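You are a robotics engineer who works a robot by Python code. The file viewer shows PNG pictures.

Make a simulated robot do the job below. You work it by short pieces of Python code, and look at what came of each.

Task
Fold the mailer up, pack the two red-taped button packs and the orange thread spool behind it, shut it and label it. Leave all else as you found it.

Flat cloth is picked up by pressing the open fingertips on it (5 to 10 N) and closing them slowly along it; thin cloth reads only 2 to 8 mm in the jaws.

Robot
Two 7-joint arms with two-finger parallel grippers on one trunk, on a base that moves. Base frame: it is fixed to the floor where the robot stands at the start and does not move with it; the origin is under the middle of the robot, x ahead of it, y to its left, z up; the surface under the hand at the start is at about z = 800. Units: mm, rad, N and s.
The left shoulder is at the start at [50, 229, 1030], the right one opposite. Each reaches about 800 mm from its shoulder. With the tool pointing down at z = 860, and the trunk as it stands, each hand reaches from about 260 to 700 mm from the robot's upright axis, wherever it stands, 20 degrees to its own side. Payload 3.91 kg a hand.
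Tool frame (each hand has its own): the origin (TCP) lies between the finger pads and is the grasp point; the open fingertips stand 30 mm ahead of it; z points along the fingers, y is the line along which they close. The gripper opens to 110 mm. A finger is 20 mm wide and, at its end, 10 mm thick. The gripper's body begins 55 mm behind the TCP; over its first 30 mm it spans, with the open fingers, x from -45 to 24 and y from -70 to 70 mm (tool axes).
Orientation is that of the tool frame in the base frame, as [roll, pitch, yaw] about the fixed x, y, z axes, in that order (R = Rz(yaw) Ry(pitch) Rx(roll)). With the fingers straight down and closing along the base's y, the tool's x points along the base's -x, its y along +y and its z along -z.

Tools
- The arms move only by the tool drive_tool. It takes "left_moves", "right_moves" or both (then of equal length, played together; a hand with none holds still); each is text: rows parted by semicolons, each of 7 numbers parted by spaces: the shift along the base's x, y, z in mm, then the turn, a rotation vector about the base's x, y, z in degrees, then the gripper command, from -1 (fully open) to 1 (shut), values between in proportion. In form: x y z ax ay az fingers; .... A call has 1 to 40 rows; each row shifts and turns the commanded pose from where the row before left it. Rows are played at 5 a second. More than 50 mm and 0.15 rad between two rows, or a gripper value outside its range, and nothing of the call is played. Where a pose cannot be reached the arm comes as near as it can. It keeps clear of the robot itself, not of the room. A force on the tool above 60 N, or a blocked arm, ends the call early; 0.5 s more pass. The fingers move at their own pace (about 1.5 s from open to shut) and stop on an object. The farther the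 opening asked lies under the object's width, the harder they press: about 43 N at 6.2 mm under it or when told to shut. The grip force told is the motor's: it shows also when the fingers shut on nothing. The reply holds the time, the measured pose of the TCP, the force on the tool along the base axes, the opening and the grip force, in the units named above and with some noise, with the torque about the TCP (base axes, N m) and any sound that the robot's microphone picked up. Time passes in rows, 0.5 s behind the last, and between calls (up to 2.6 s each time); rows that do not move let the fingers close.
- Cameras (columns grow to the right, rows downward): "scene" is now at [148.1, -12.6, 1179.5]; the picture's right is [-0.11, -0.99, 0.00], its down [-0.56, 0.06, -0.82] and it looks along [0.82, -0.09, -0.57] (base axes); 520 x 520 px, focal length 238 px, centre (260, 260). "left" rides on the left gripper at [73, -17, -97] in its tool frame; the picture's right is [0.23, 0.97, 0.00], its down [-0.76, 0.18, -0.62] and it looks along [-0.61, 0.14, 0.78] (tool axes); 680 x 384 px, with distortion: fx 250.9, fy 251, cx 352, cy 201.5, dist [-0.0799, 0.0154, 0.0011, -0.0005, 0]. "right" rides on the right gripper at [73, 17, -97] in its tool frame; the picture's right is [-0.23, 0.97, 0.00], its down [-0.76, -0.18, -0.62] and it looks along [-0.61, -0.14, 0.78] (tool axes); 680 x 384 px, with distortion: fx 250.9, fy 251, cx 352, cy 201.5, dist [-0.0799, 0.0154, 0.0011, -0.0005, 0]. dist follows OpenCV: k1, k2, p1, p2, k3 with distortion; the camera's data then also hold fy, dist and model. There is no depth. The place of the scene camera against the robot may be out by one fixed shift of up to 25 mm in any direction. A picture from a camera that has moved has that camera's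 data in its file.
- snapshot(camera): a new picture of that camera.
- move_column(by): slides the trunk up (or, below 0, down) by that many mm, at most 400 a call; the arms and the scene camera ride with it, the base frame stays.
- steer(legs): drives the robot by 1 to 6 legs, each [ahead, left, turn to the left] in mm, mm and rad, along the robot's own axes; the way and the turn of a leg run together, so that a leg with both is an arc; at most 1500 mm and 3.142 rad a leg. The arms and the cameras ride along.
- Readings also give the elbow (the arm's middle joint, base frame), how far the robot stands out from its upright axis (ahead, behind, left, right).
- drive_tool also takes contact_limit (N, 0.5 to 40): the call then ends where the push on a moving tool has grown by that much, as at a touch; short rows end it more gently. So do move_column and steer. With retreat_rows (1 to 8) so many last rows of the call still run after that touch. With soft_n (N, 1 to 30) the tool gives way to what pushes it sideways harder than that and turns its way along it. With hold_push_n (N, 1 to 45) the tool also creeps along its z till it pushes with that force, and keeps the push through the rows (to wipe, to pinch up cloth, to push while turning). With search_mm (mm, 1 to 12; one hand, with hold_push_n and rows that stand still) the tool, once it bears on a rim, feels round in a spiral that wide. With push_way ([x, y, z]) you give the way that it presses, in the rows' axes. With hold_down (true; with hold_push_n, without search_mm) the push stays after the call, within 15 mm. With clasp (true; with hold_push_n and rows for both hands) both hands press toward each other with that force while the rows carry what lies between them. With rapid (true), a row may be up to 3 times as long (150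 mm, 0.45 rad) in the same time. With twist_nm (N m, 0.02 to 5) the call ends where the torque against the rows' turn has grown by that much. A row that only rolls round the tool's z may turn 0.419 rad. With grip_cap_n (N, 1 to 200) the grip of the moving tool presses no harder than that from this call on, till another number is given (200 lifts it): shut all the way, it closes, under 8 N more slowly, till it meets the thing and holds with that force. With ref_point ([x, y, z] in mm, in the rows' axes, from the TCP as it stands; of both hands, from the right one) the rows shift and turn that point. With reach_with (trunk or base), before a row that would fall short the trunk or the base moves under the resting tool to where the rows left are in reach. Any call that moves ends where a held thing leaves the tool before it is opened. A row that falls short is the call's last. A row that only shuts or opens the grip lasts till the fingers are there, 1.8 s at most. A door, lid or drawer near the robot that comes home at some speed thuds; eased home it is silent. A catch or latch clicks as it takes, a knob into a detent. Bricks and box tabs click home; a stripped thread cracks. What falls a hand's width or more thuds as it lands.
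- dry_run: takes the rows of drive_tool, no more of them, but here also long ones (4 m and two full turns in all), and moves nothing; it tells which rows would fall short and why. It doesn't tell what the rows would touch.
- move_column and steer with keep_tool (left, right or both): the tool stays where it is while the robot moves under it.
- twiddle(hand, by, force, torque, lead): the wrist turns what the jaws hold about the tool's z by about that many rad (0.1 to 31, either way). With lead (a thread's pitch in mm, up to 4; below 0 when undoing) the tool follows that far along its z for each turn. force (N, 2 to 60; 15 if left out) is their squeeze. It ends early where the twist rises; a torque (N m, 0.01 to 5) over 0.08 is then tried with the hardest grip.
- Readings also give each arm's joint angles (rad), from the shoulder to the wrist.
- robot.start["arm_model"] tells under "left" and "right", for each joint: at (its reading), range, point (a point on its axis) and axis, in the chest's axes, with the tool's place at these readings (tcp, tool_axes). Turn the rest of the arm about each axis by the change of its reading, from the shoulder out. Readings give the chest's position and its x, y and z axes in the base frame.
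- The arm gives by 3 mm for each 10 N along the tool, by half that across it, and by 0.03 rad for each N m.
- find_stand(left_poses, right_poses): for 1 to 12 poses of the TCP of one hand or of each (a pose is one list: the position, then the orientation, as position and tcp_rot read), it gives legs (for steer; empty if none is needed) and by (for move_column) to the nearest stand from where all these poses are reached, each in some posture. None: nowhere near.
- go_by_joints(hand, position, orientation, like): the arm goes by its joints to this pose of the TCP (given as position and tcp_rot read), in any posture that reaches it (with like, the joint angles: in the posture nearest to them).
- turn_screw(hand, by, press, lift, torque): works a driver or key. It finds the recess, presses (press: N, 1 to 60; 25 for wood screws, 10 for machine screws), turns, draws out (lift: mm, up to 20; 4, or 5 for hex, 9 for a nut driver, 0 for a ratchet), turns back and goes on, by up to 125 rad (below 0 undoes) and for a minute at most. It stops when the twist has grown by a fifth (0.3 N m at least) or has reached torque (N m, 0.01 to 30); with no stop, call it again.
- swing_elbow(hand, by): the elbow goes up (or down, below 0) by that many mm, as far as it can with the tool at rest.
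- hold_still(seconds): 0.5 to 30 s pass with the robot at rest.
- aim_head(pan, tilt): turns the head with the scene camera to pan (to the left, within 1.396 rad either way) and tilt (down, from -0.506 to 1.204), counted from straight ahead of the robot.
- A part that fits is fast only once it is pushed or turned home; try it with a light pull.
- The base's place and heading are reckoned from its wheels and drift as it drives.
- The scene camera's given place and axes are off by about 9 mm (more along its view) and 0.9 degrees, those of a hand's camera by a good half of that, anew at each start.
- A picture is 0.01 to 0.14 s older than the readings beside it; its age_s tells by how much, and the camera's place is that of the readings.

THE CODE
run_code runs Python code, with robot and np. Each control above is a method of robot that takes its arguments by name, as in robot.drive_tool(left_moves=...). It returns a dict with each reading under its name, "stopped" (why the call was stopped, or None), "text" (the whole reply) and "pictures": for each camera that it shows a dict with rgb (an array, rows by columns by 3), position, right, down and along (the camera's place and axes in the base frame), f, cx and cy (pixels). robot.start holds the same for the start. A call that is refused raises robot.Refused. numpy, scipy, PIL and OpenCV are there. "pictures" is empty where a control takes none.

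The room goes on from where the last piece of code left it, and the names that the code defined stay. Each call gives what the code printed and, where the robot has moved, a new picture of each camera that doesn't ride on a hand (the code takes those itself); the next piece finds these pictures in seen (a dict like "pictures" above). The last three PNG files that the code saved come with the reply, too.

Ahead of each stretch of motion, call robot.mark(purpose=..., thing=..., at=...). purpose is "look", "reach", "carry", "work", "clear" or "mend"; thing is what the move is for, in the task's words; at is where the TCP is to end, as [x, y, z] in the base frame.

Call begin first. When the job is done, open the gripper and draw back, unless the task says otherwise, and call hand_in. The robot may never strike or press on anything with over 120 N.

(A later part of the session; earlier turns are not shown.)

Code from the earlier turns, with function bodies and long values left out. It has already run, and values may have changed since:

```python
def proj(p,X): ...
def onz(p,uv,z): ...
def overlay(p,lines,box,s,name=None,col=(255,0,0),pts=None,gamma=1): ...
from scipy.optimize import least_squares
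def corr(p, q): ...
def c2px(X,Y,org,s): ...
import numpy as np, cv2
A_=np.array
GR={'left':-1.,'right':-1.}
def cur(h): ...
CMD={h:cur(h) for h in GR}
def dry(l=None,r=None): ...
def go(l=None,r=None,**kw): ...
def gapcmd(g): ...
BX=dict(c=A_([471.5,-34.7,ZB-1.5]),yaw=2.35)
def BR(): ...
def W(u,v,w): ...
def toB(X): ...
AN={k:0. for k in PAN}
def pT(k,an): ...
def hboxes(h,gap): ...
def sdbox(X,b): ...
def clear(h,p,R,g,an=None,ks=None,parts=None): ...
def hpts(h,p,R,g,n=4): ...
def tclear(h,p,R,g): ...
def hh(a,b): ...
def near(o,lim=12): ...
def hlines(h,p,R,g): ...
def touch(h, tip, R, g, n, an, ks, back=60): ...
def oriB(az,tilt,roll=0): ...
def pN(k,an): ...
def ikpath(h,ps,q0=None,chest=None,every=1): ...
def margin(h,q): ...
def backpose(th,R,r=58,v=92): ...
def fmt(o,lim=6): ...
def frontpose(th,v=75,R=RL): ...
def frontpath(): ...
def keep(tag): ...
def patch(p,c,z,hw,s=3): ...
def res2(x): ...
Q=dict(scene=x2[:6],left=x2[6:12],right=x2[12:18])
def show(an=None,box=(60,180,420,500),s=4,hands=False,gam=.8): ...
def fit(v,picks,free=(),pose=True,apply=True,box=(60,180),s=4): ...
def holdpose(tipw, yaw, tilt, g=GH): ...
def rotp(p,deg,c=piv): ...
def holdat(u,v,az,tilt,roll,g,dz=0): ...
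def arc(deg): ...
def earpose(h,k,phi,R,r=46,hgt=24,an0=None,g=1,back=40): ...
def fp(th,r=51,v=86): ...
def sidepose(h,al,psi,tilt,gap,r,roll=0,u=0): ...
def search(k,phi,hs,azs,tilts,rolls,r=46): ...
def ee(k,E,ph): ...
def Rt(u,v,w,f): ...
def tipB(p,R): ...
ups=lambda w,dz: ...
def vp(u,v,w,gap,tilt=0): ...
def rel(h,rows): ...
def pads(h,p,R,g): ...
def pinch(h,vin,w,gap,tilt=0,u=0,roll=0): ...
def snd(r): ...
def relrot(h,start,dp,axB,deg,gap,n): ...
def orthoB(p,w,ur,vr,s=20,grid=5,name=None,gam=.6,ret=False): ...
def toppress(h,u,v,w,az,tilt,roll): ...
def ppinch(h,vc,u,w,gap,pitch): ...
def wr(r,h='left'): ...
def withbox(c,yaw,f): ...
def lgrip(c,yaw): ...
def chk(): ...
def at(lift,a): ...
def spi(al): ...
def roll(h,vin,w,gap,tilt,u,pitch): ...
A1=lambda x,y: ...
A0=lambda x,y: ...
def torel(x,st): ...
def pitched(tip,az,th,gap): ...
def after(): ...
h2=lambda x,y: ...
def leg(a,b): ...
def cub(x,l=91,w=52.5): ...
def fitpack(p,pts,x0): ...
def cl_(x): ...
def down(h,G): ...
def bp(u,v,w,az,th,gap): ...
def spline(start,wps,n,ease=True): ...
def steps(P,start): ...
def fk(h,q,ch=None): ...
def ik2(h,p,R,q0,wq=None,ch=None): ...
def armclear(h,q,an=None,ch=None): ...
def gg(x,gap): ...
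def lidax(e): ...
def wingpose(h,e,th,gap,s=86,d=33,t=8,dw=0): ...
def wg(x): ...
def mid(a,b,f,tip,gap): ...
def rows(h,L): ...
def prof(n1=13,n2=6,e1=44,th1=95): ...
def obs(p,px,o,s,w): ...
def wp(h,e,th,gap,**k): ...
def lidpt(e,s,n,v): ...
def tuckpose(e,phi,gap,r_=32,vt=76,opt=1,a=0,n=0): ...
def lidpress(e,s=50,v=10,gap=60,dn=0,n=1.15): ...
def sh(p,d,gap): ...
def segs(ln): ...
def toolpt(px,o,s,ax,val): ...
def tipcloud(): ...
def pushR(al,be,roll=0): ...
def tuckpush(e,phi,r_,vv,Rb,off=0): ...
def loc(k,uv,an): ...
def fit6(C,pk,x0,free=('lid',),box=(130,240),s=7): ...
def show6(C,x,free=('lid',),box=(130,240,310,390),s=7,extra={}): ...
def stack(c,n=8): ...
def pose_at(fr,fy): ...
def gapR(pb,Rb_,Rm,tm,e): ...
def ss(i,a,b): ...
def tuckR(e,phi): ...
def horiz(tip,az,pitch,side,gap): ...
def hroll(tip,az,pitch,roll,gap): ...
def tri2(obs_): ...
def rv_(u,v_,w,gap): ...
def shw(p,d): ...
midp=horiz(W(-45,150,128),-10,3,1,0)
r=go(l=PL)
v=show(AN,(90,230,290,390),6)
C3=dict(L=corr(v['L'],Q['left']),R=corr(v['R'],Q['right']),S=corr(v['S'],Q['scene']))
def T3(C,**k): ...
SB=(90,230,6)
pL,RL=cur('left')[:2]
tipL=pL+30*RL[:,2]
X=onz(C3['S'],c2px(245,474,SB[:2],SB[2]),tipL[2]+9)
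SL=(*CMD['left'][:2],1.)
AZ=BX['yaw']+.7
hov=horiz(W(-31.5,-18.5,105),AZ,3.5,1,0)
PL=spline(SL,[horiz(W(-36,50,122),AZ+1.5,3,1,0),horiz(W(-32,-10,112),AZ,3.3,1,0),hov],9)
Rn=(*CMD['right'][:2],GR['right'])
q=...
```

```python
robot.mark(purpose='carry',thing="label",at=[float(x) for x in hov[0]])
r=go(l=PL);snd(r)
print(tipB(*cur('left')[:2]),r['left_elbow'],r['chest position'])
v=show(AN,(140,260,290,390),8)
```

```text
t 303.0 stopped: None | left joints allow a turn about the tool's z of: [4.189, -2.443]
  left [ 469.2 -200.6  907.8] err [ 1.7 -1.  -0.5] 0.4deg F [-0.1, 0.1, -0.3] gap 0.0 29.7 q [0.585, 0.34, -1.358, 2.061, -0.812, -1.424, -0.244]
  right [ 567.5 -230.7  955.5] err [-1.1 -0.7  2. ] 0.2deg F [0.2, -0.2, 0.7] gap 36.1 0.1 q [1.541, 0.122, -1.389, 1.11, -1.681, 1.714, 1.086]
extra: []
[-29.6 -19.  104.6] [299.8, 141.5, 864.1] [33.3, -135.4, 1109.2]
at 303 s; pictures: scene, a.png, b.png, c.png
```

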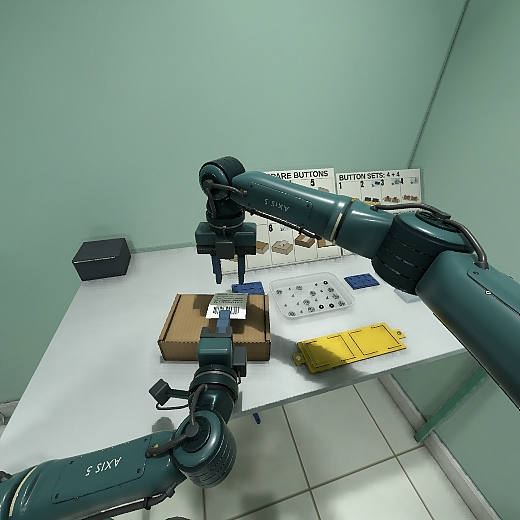

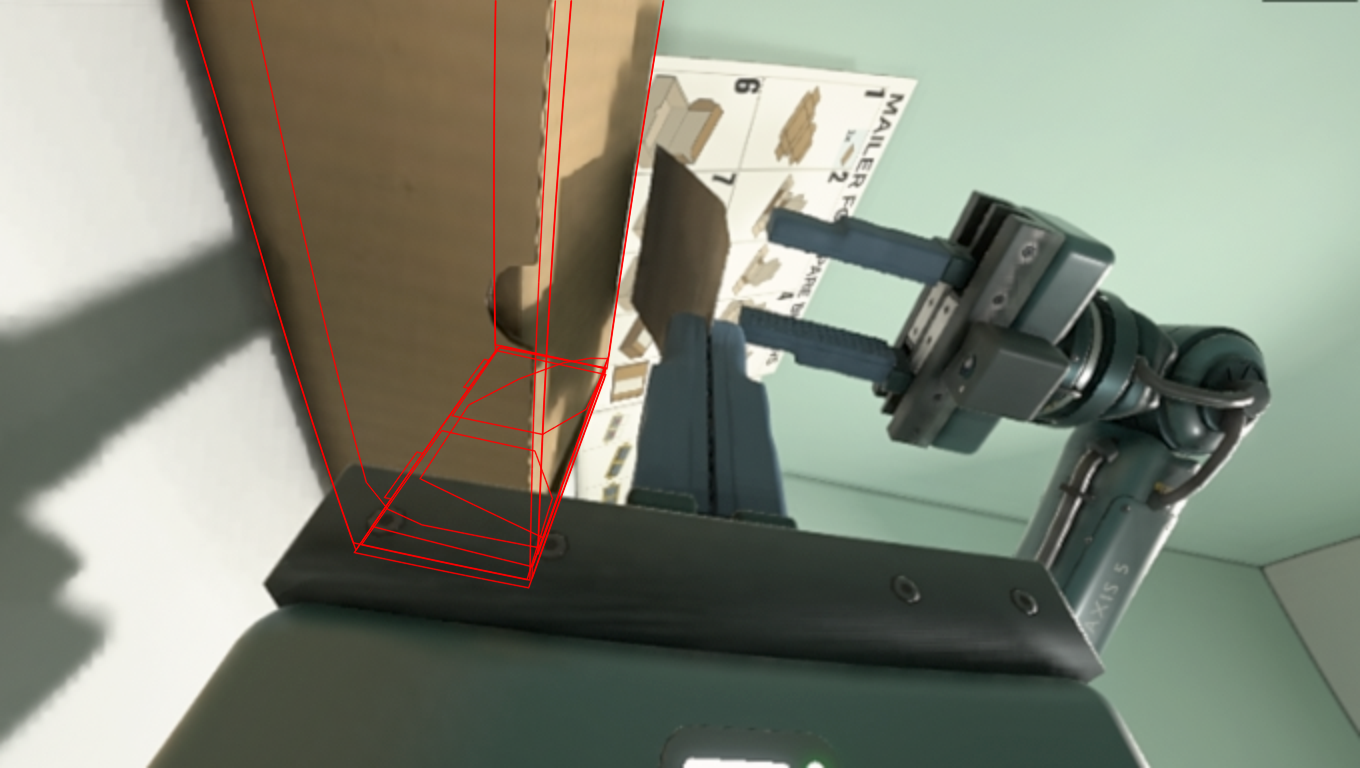

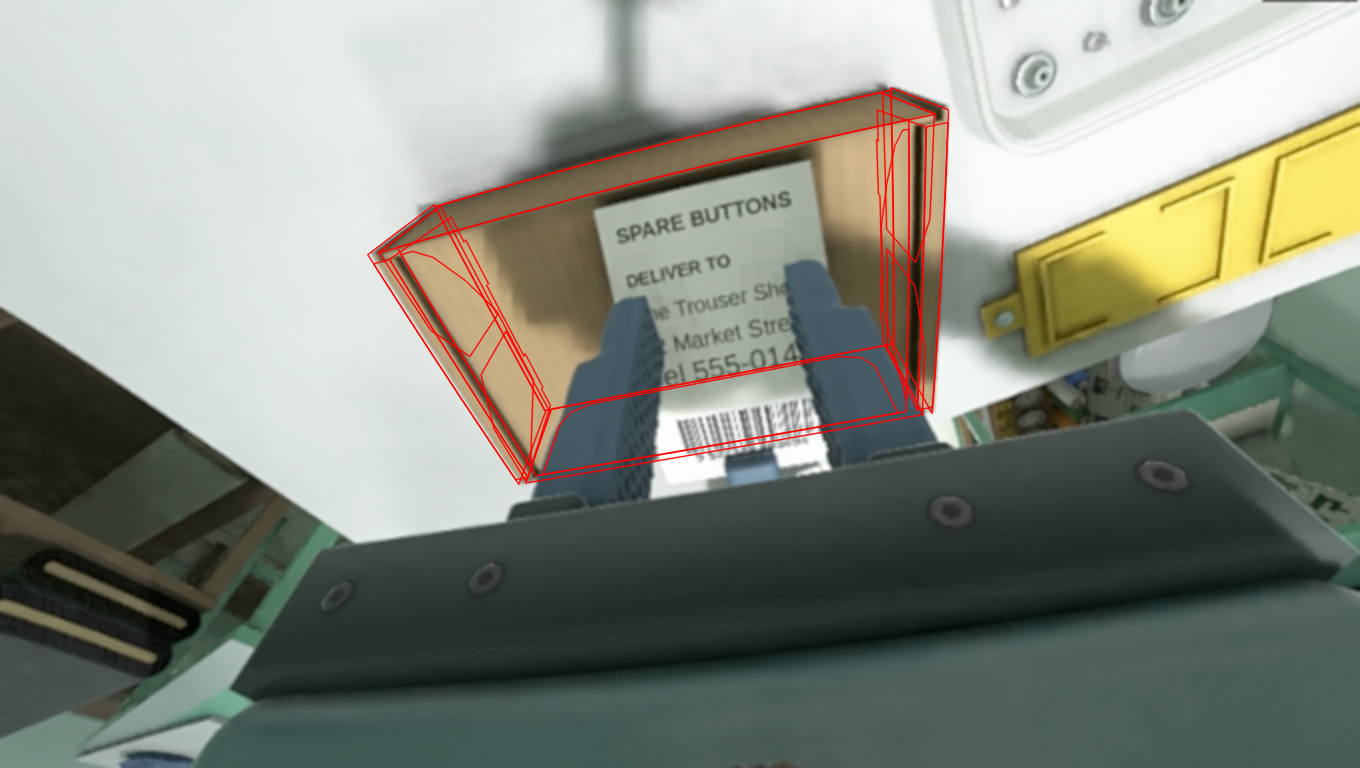

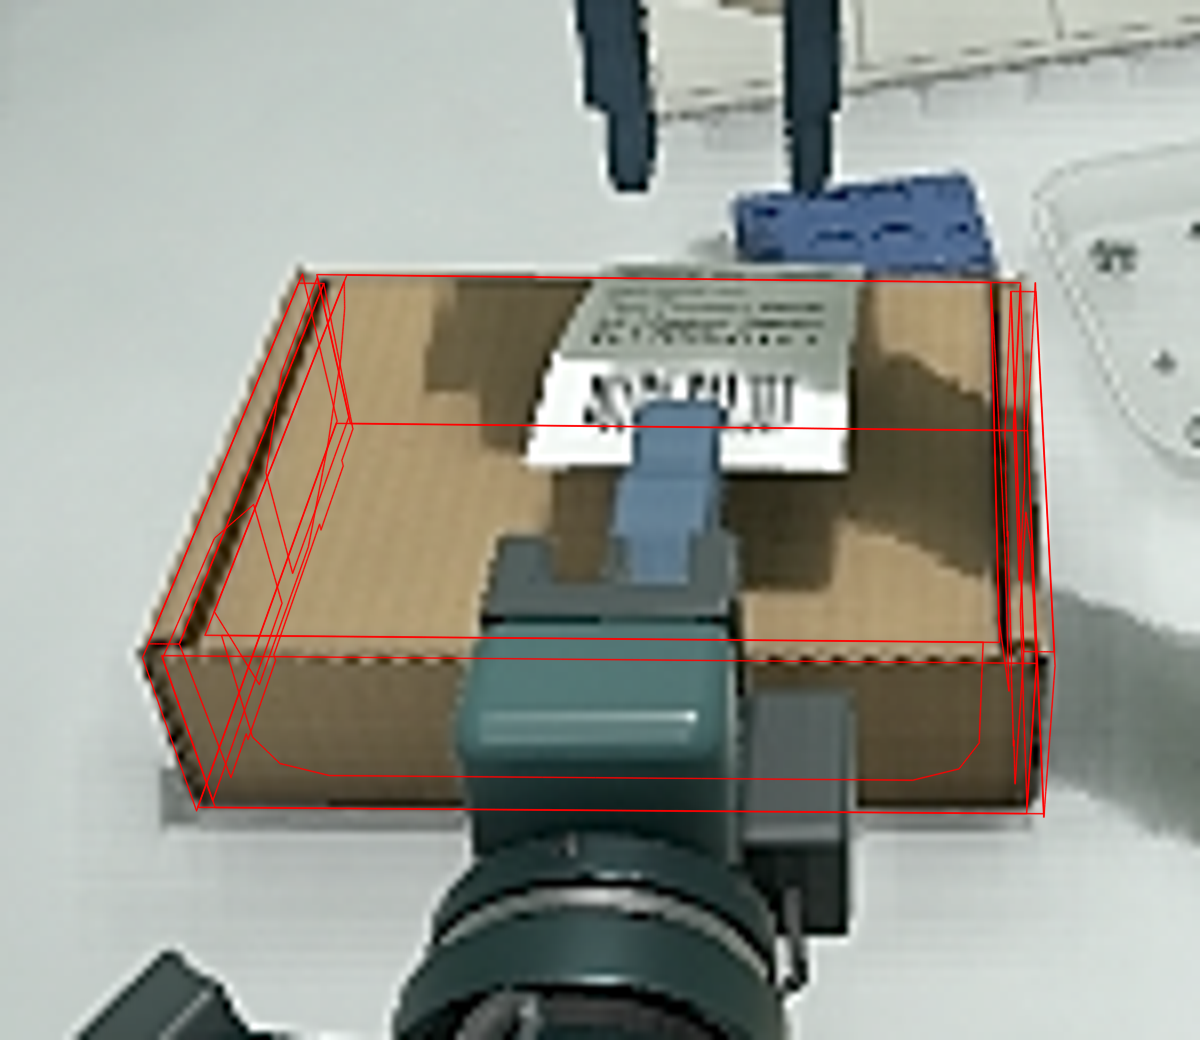

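```python
C3=dict(L=corr(v['L'],Q['left']),R=corr(v['R'],Q['right']),S=corr(v['S'],Q['scene']));SB=(140,260,8)
for nm,k in dict(fl=dict(L=(657,145),R=(594,210),S=(607,267)),fr=dict(L=(632,304),R=(810,160),S=(866,267))).items():
    X,rs=T3(C3,**k);print(nm,toB(X).round(1),rs)
for px in [(594,210),(810,160)]: print(toB(onz(C3['R'],c2px(*px,(0,0),2),801.5+71)).round(1))
for px in [(500,222),(600,194),(800,147)]: print('back edge',toB(onz(C3['R'],c2px(*px,(0,0),2),801.5+63.5)).round(1))
for px in [(527,464),(848,473)]: print('near',toB(onz(C3['S'],c2px(*px,SB[:2],8),801.5+105.5)).round(1))
print('tip',toB(onz(C3['S'],c2px(680,400,SB[:2],8),801.5+113.5)).round(1))
for px in [(300,655),(900,660)]: print('front wall top',toB(onz(C3['S'],c2px(*px,SB[:2],8),801.5+63)).round(1))
for px in [(400,272),(950,276)]: print('back top',toB(onz(C3['S'],c2px(*px,SB[:2],8),801.5+63.5)).round(1))
overlay(C3['R'],[],(280,60,430,250),5,'a.png',gamma=.8)
```

```text
fl [63.4 15.3 70.2] [-0.3  0.5 -1.   0.3  1.2  0.2]
fr [ 63.5 -60.6  71.6] [ 0.1  0.4 -0.6 -0.1  0.8  0.1]
[63.7 14.4 71. ]
[ 63.2 -61.   71. ]
back edge [66.1 52.  63.5]
back edge [66.6 12.4 63.5]
back edge [ 66.2 -59.3  63.5]
near [-44.5  17.1 105.5]
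near [-46.3 -59.4 105.5]
tip [-31.  -18.2 113.5]
front wall top [-67.1  72.1  63. ]
front wall top [-67.  -72.3  63. ]
back top [67.9 80.4 63.5]
back top [ 69.  -84.2  63.5]
at 303 s; pictures: a.png
```

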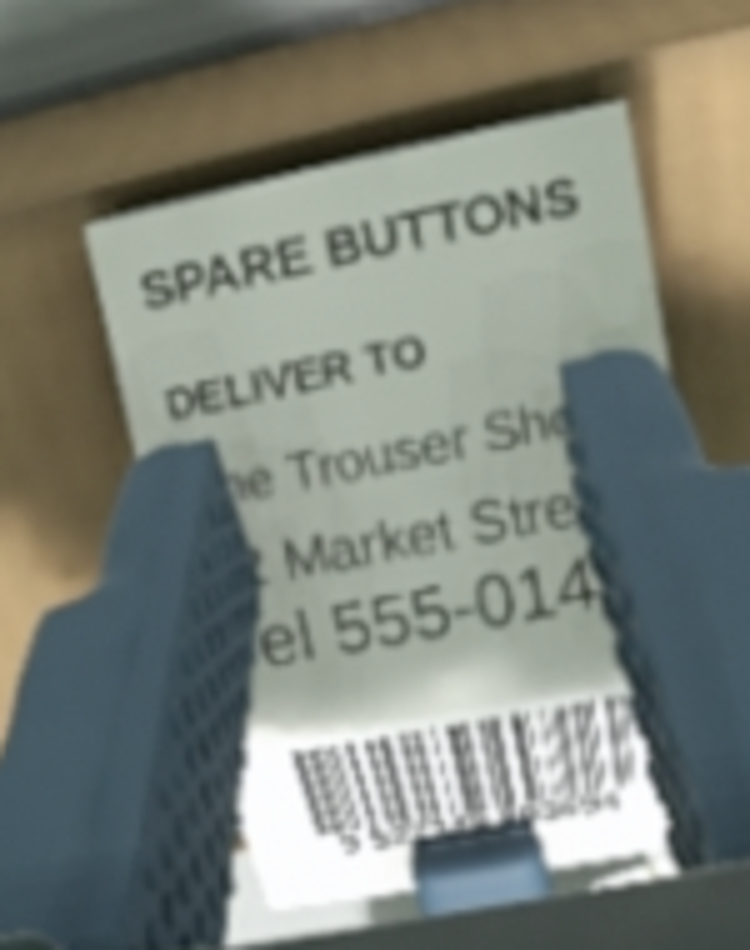

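```python
SL=(*CMD['left'][:2],1.)
PL=[horiz(W(u_,-18.5,w_),AZ,p_,1,0) for u_,w_,p_ in((-34,103.5,3.5),(-35.5,100,3.7),(-36.5,96,4.2),(-38.3,92,4.8),(-39.8,88,5.4),(-40.8,85,6),(-41,84.5,6))]
PR=spline((*CMD['right'][:2],GR['right']),[rv_(46,-22,80,36)],7)
robot.mark(purpose='carry',thing="label",at=[float(x) for x in PL[-1][0]])
r=go(l=PL,r=PR);snd(r)
print(tipB(*cur('left')[:2]),tipB(*cur('right')[:2]),r['left_elbow'])
v=show(AN,(140,260,290,390),8)
```

```text
t 304.9 stopped: None | left joints allow a turn about the tool's z of: [4.189, -2.269] / right joints allow a turn about the tool's z of: [1.92, -4.014]
  left [ 460.5 -197.7  889.7] err [ 2.  -0.5  0.6] 0.2deg F [-0.6, 0.1, 0.2] gap 0.0 29.8 q [0.552, 0.349, -1.367, 2.063, -0.801, -1.426, -0.239]
  right [ 570.8 -232.2  910.9] err [ 0.3 -1.7 -0.6] 0.2deg F [-0.2, 0.0, -0.5] gap 36.1 0.0 q [1.471, 0.124, -1.428, 1.1, -1.723, 1.641, 1.073]
extra: []
[-38.9 -18.5  85. ] [ 46.8 -23.6  79.4] [291.0, 143.3, 859.0]
at 305 s; pictures: scene, a.png, b.png, c.png
```

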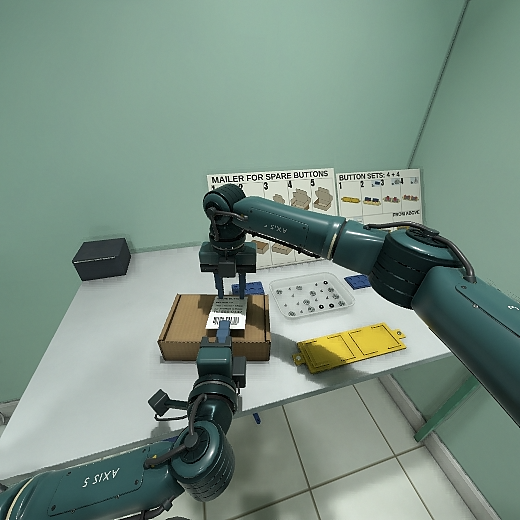

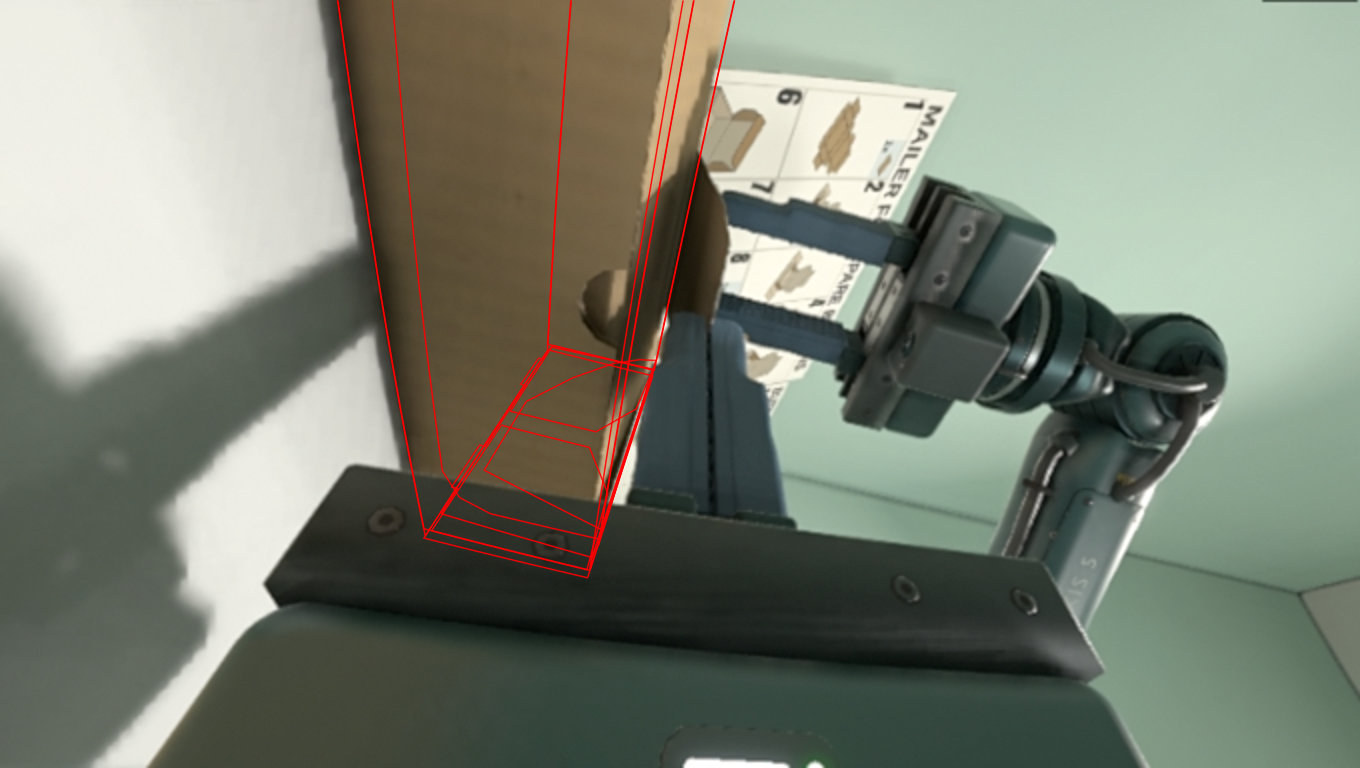

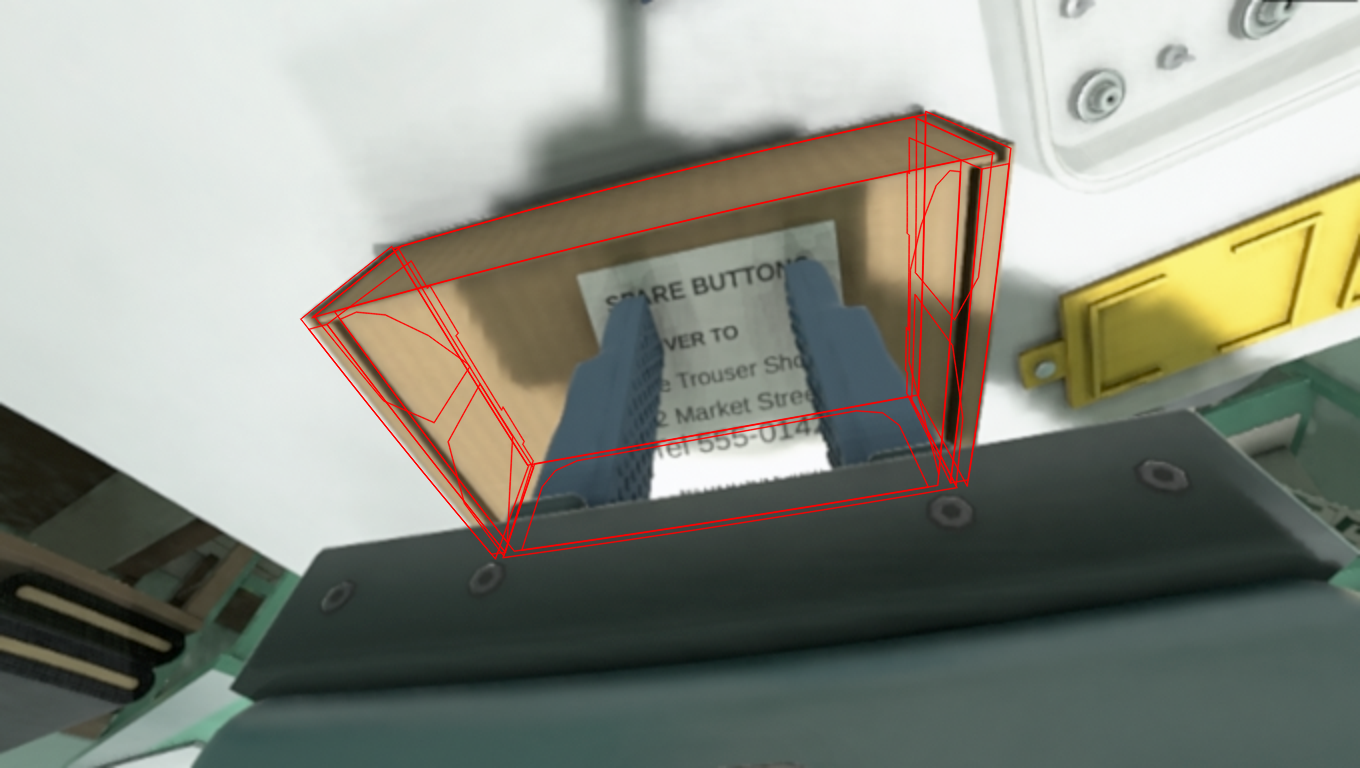

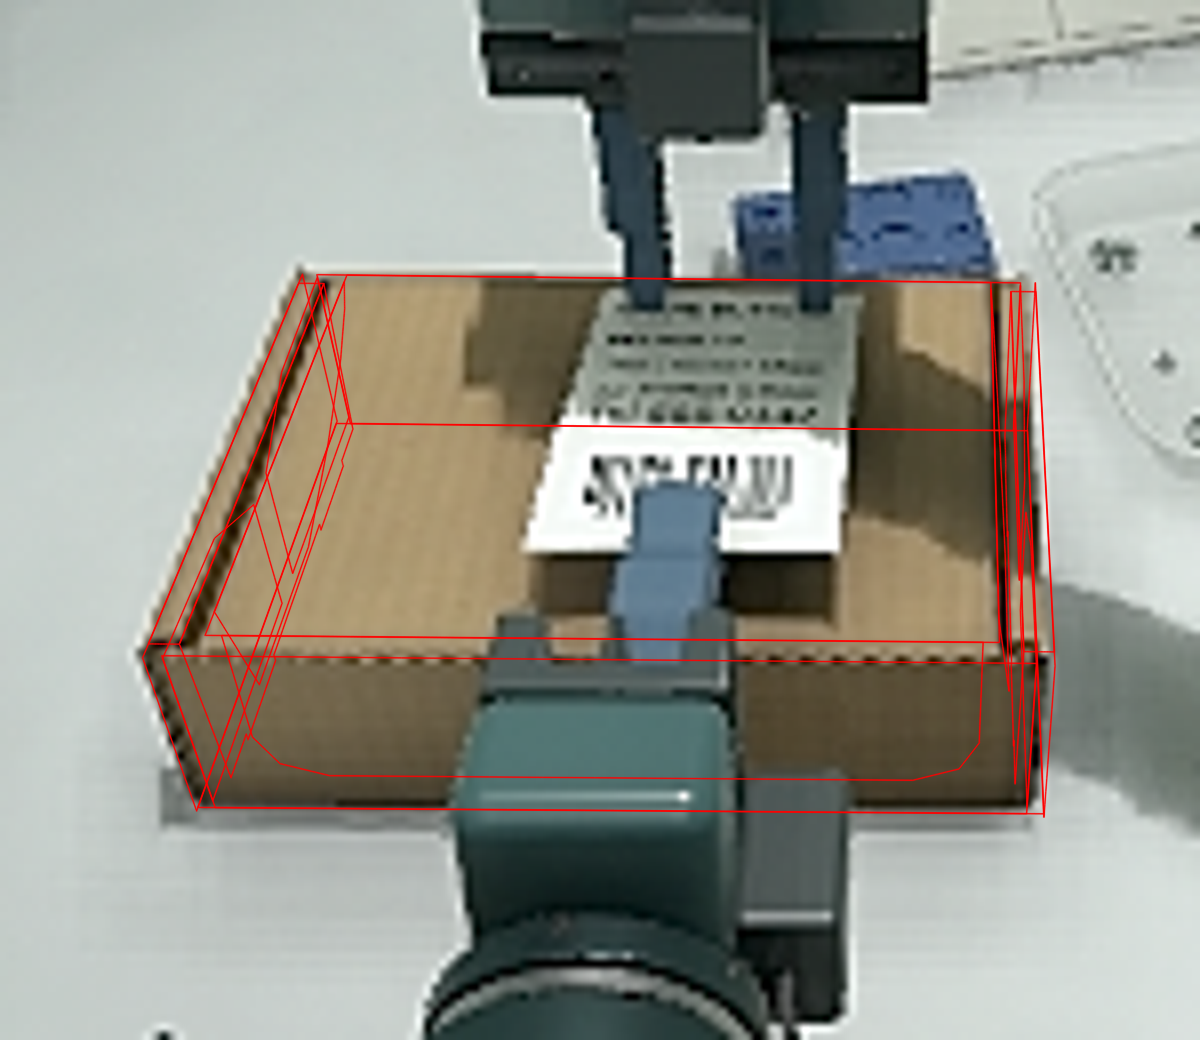

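```python
C3=dict(R=corr(v['R'],Q['right']))
for px in [(578,273),(834,220)]: print(toB(onz(C3['R'],c2px(*px,(0,0),2),801.5+64)).round(1))
PR=[rv_(46,-21.5,w_,36) for w_ in(72,66,63,61.5,60.5,60.5)]
robot.mark(purpose='work',thing="label",at=[float(x) for x in PR[-1][0]])
r=go(r=PR);snd(r);wr(r,'right')
SL=(*CMD['left'][:2],1.)
PL=[gg(SL,10)]*4+[sh(SL,d,10) for d in((-4,0,0),(-12,0,0),(-24,0,.5),(-38,0,2))]
robot.mark(purpose='clear',thing="label",at=[float(x) for x in PL[-1][0]])
print(dry(l=PL))
r=go(l=PL);snd(r);wr(r,'right')
print(tipB(*cur('left')[:2]),tipB(*cur('right')[:2]),r['left_elbow'])
v=show(AN,(140,260,290,390),8)
```

```text
[60. 14. 64.]
[ 58.5 -61.2  64. ]
t 306.2 stopped: None | right joints allow a turn about the tool's z of: [1.92, -4.014]
  left [ 460.9 -197.8  889.5] err [ 2.4 -0.6  0.4] 0.1deg F [1.6, 0.1, 0.0] gap 0.1 29.5 q [0.552, 0.349, -1.365, 2.061, -0.801, -1.426, -0.241]
  right [ 570.  -231.1  895.8] err [-0.6 -1.1  3.8] 0.4deg F [-2.9, -0.9, 7.7] gap 36.1 0.4 q [1.449, 0.119, -1.442, 1.098, -1.737, 1.614, 1.075]
extra: []
right F box [-2.6 -1.6  7.7] T box [-0.04 -0.04 -0.03] TCP [ 45.7 -22.7  94.3] contact u,v ~ [ 51.1 -28. ]
every row is in reach
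every row is in reach
t 309.4 stopped: None | left joints allow a turn about the tool's z of: [3.491, -2.094]
  left [ 423.9 -187.7  890.9] err [ 2.1 -0.4 -0.2] 0.5deg F [-0.8, 0.5, -0.4] gap 10.4 0.0 q [0.503, 0.367, -1.428, 2.152, -0.874, -1.503, -0.25]
  right [ 569.8 -230.8  895.7] err [-0.8 -0.8  3.7] 0.4deg F [-0.9, -0.9, 7.0] gap 36.1 0.1 q [1.449, 0.119, -1.442, 1.098, -1.737, 1.614, 1.075]
extra: []
right F box [-0.6 -1.1  7. ] T box [-0.01 -0.02 -0.03] TCP [ 45.4 -22.5  94.2] contact u,v ~ [ 48.9 -24.5]
[-76.8 -18.4  86.2] [ 45.6 -22.4  64.2] [275.4, 150.3, 850.9]
at 309 s; pictures: scene, a.png, b.png, c.png
```

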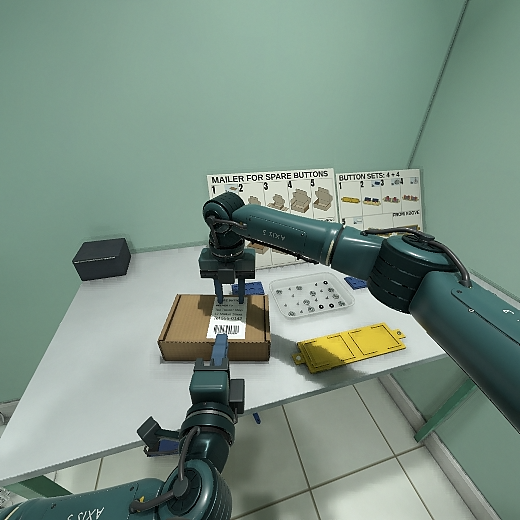

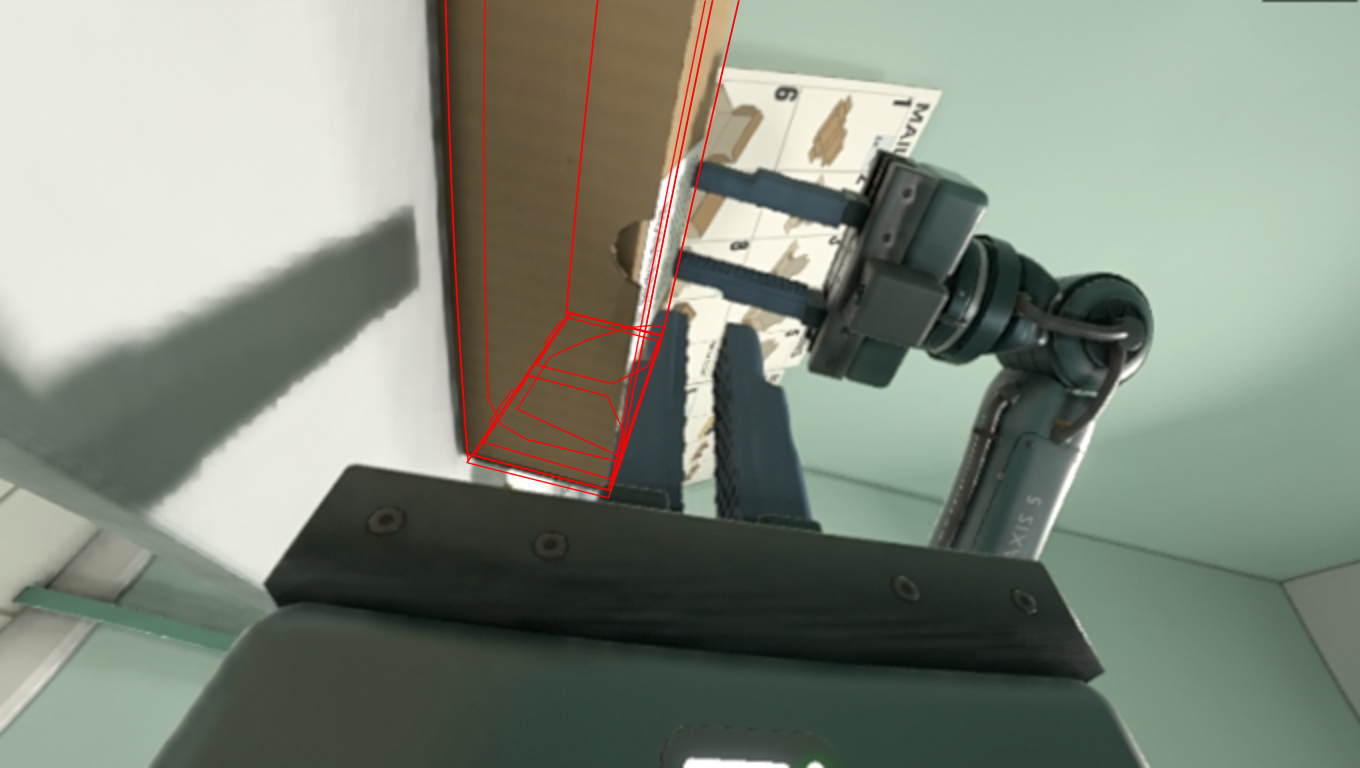

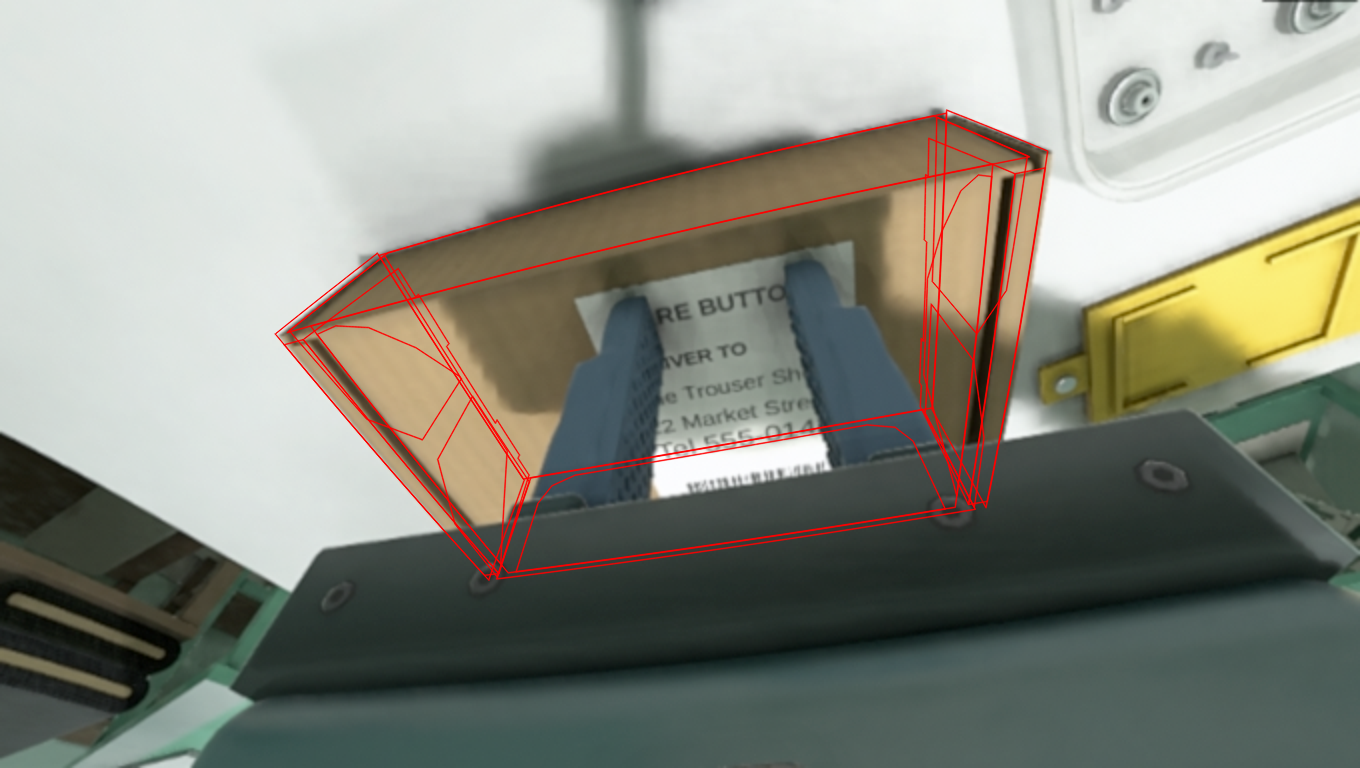

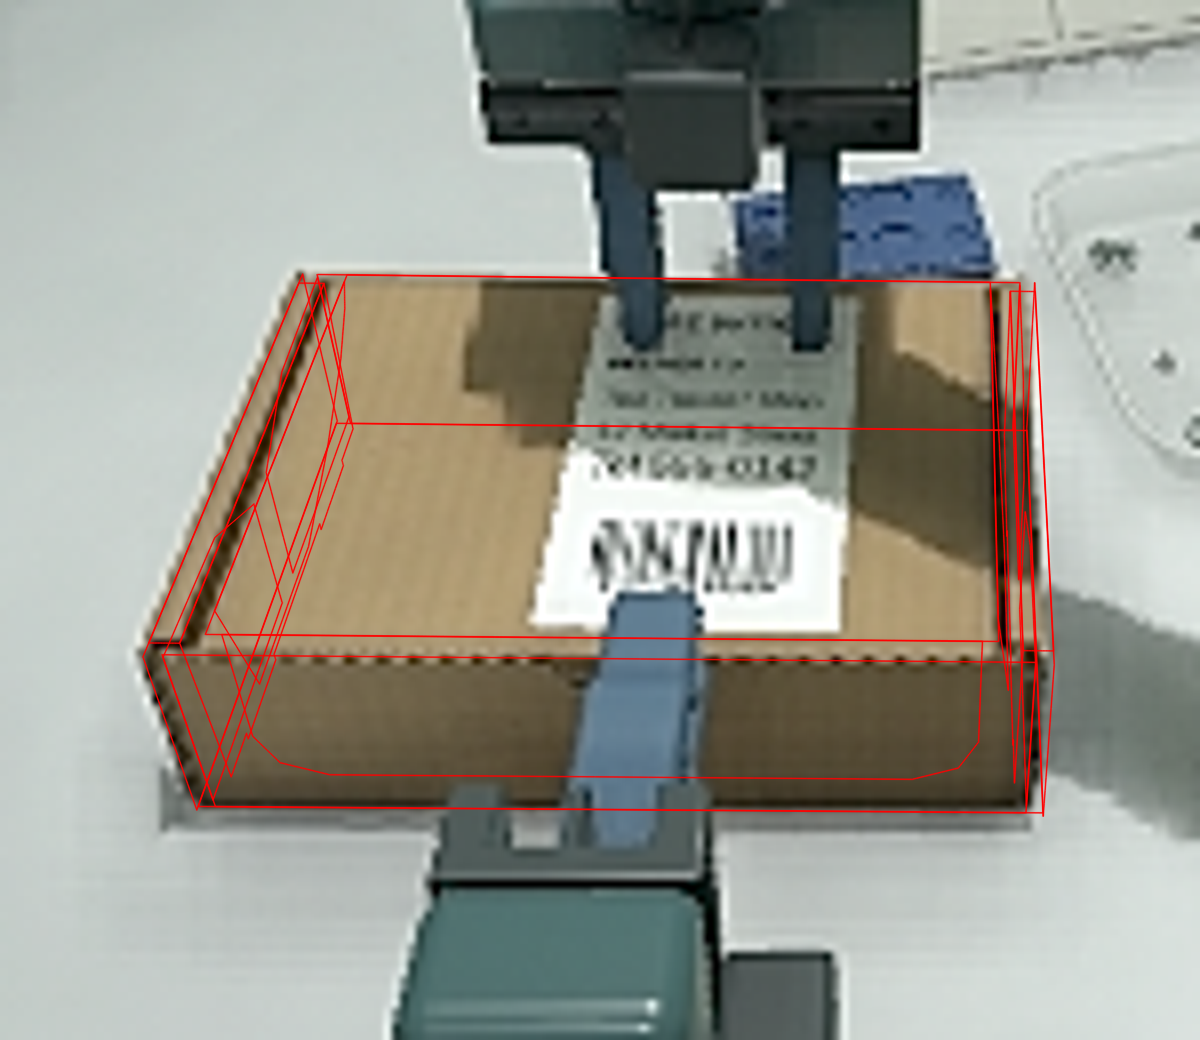

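```python
def dab(u0,u1,w1,vv=-21.5): return [rv_(u0,vv,66,36),rv_(u0-5,vv,70,36),rv_(u1+3,vv,70,36),rv_(u1,vv,66,36),rv_(u1,vv,w1+1.5,36),rv_(u1,vv,w1,36)]
SL=(*CMD['left'][:2],GR['left'])
endL=horiz(W(-70,185,165),-8,10,1,70)
PL=spline(SL,[horiz(W(-82,10,112),AZ,7,1,10),horiz(W(-78,100,150),-11,9,1,70),endL],12)
PR=dab(46,24,60)+dab(24,2,59.3)
print(steps(PL,SL),dry(l=PL,r=PR),min(hh(a,b) for a,b in zip(PL,PR)),min(tclear('left',*a) for a in PL))
robot.mark(purpose='work',thing="label",at=[float(x) for x in PR[-1][0]])
PR2=PR[:6]+[PR[5]]+PR[6:];PL2=PL+[PL[-1]]
r=go(l=PL2,r=PR2);snd(r);wr(r,'right');print(tipB(*cur('right')[:2]),r['left_elbow'])
v=show(AN,(140,260,290,390),8)
```

```text
left hand would fall short: row 9, 10, 12 (row 9: joint 4 at its end (1 is at the shoulder); short by 22.0 mm and 0.017 rad; the last pose is in reach with the trunk moved by 50.0 mm; with reach_with the robot looks for a place from which the rows are in reach)
(np.float64(22.6), np.float64(1.1)) left hand would fall short: row 9, 10, 12 (row 9: joint 4 at its end (1 is at the shoulder); short by 22.0 mm and 0.017 rad; the last pose is in reach with the trunk moved by 50.0 mm; with reach_with the robot looks for a place from which the rows are in reach) 53.7 42.8
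t 311.6 stopped: None | left hand out of reach, approached as far as the arm can: row 9 (row 9: joint 4 at its end (1 is at the shoulder); short by 21.0 mm and 0.017 rad) / left joints allow a turn about the tool's z of: [3.84, -3.142] / right joints allow a turn about the tool's z of: [1.92, -4.189]
  left [463.7 -57.1 960.1] err [-19.2 -60.7 -11.6] 2.9deg F [-0.4, -0.1, 0.2] gap 70.0 0.1 q [0.553, 0.792, -1.152, 2.513, -0.522, -1.482, -0.3]
  right [ 543.8 -223.7  901.7] err [15.7 -5.1 10.9] 0.2deg F [0.1, -0.4, 0.4] gap 36.1 0.1 q [1.447, 0.168, -1.436, 1.25, -1.726, 1.639, 1.176]
extra: []
right F box [ 0.2 -0.4  0.4] T box [ 0.01 -0.03  0.01] TCP [ 18.5 -22.3 100.2] contact u,v ~ None
[ 18.5 -22.4  70.2] [276.7, 267.5, 915.3]
at 312 s; pictures: scene, a.png, b.png, c.png
```

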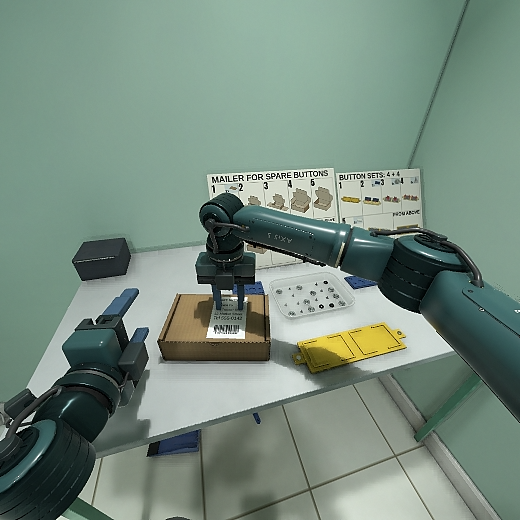

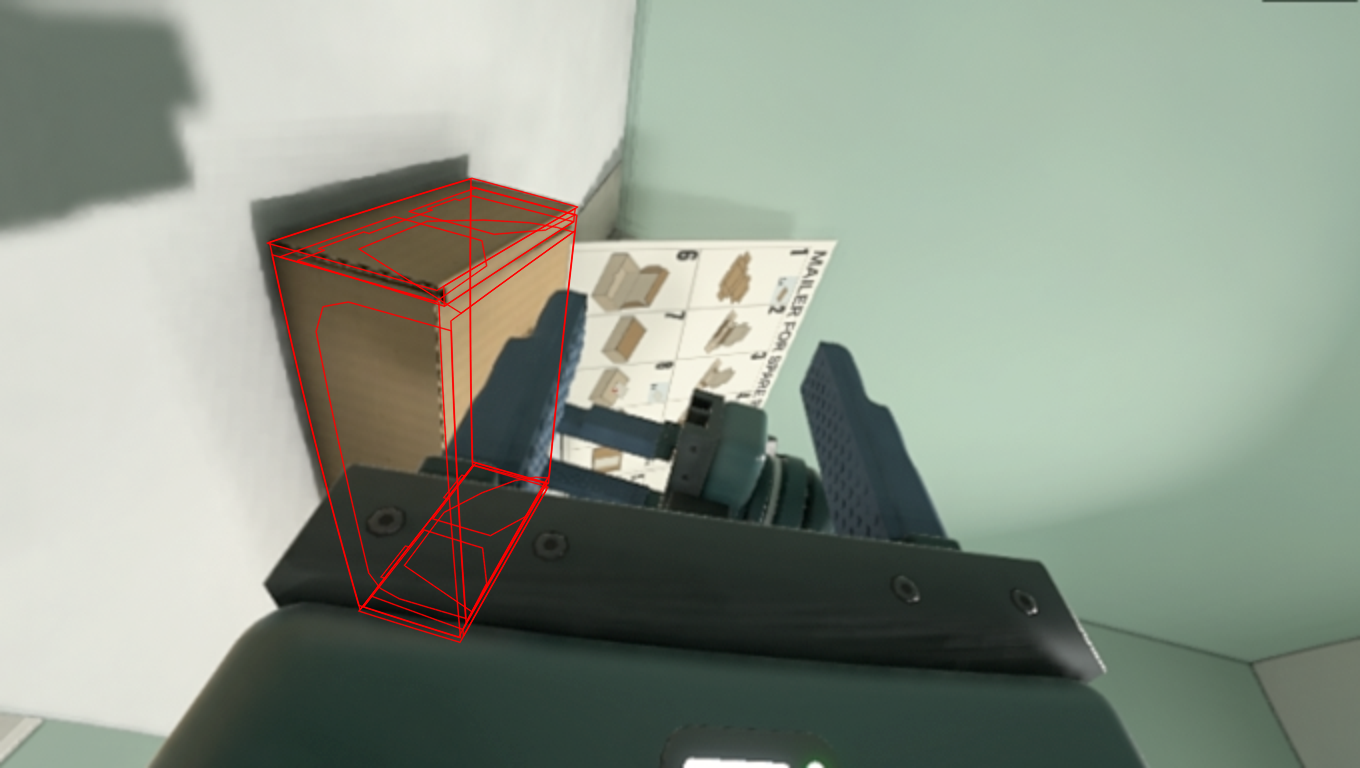

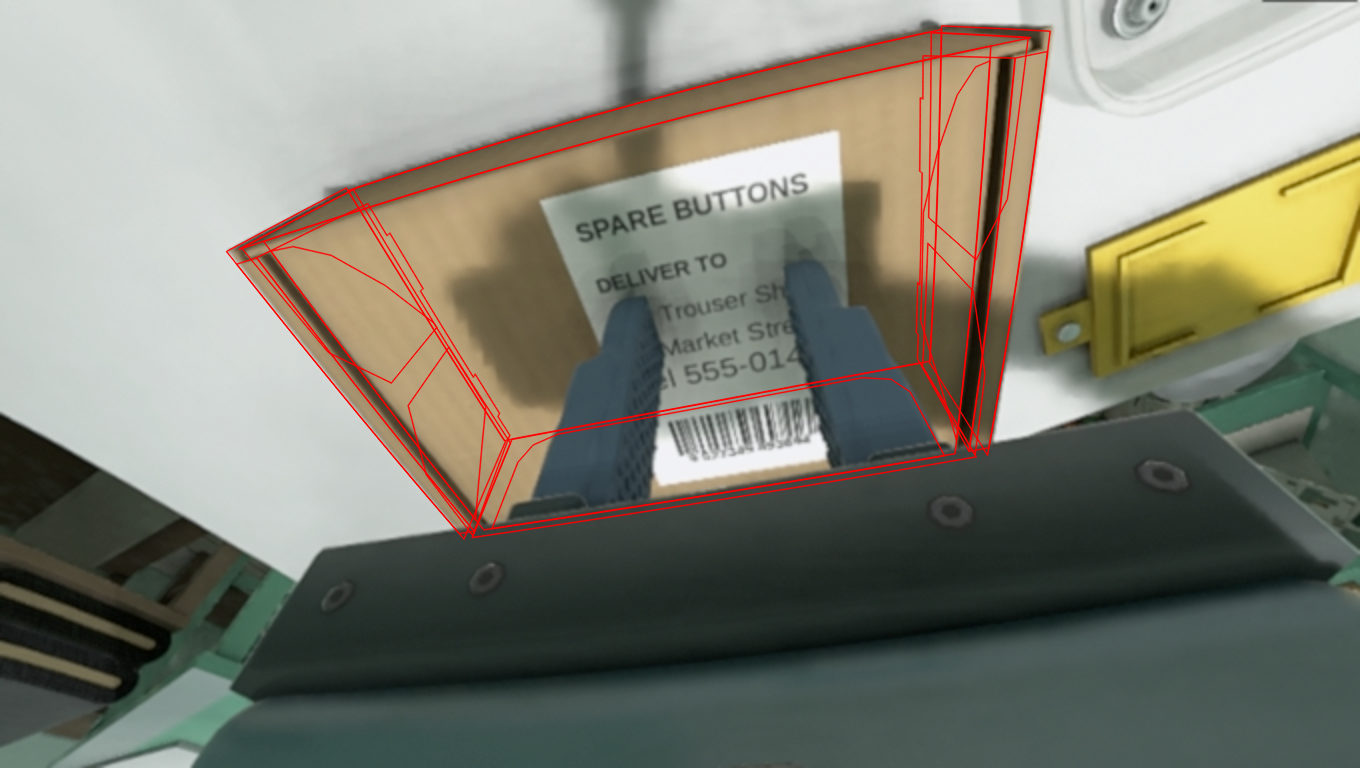

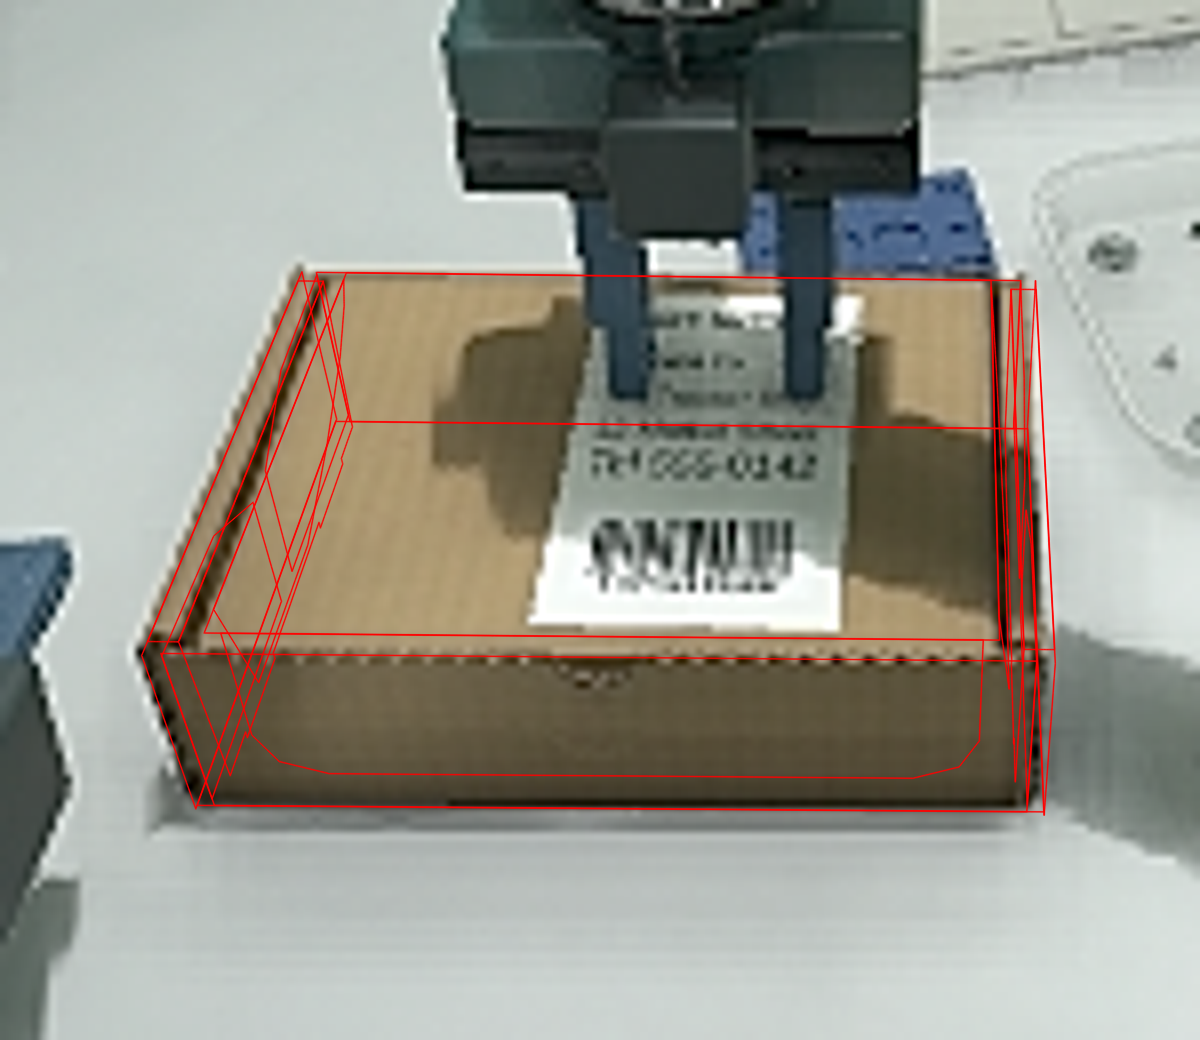

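```python
CMD['left']=PL2[8][:2];CMD['right']=PR2[8][:2];GR['left']=PL2[8][2]
print(tipB(*CMD['left']),tipB(*cur('left')[:2]),tipB(*CMD['right']))
endL=horiz(W(-15,225,150),-8,9,1,70)
first=(cur('left')[0]+BR()@A_([8,8,0.]),CMD['left'][1],gapcmd(70))
PL=[first]+spline(first,[endL],7)
PR=dab(24,2,59.3)[2:];PR+=[PR[-1]];PR+=dab(2,-21,58.6)
PL+=[PL[-1]]*(len(PR)-len(PL))
d_=dry(l=PL,r=PR);print(steps(PL,(*CMD['left'],0)))
if 'every row is in reach' in str(d_):
    robot.mark(purpose='work',thing="label",at=[float(x) for x in PR[-1][0]])
    r=go(l=PL,r=PR);snd(r);wr(r,'right');print(tipB(*cur('right')[:2]),tipB(*cur('left')[:2]),r['left_elbow'])
    v=show(AN,(140,260,290,390),8)
```

```text
[-74.9 138.6 158.7] [-72.5 120.1 154. ] [ 19.  -21.5  70. ]
every row is in reach
(np.float64(18.8), np.float64(0.3))
t 314.1 stopped: None | left joints allow a turn about the tool's z of: [3.665, -4.014] / right joints allow a turn about the tool's z of: [1.745, -4.189]
  left [542.1   6.4 949.8] err [ -4.2 -21.6  -6.4] 0.9deg F [-0.3, 0.3, -0.1] gap 70.0 0.0 q [0.581, 1.026, -1.019, 2.335, -0.37, -1.169, -0.133]
  right [ 506.7 -213.9  893.2] err [ 0.8 -1.2  3.1] 0.5deg F [-1.1, -0.5, 10.0] gap 36.1 0.2 q [1.419, 0.218, -1.447, 1.44, -1.737, 1.639, 1.316]
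extra: []
right F box [-0.9 -0.8 10. ] T box [-0.09 -0.05  0.03] TCP [-19.9 -22.5  91.7] contact u,v ~ [-14.4 -31.4]
[-19.7 -22.5  61.7] [-13.4 202.7 143.8] [260.8, 321.8, 969.2]
at 314 s; pictures: scene, a.png, b.png, c.png
```

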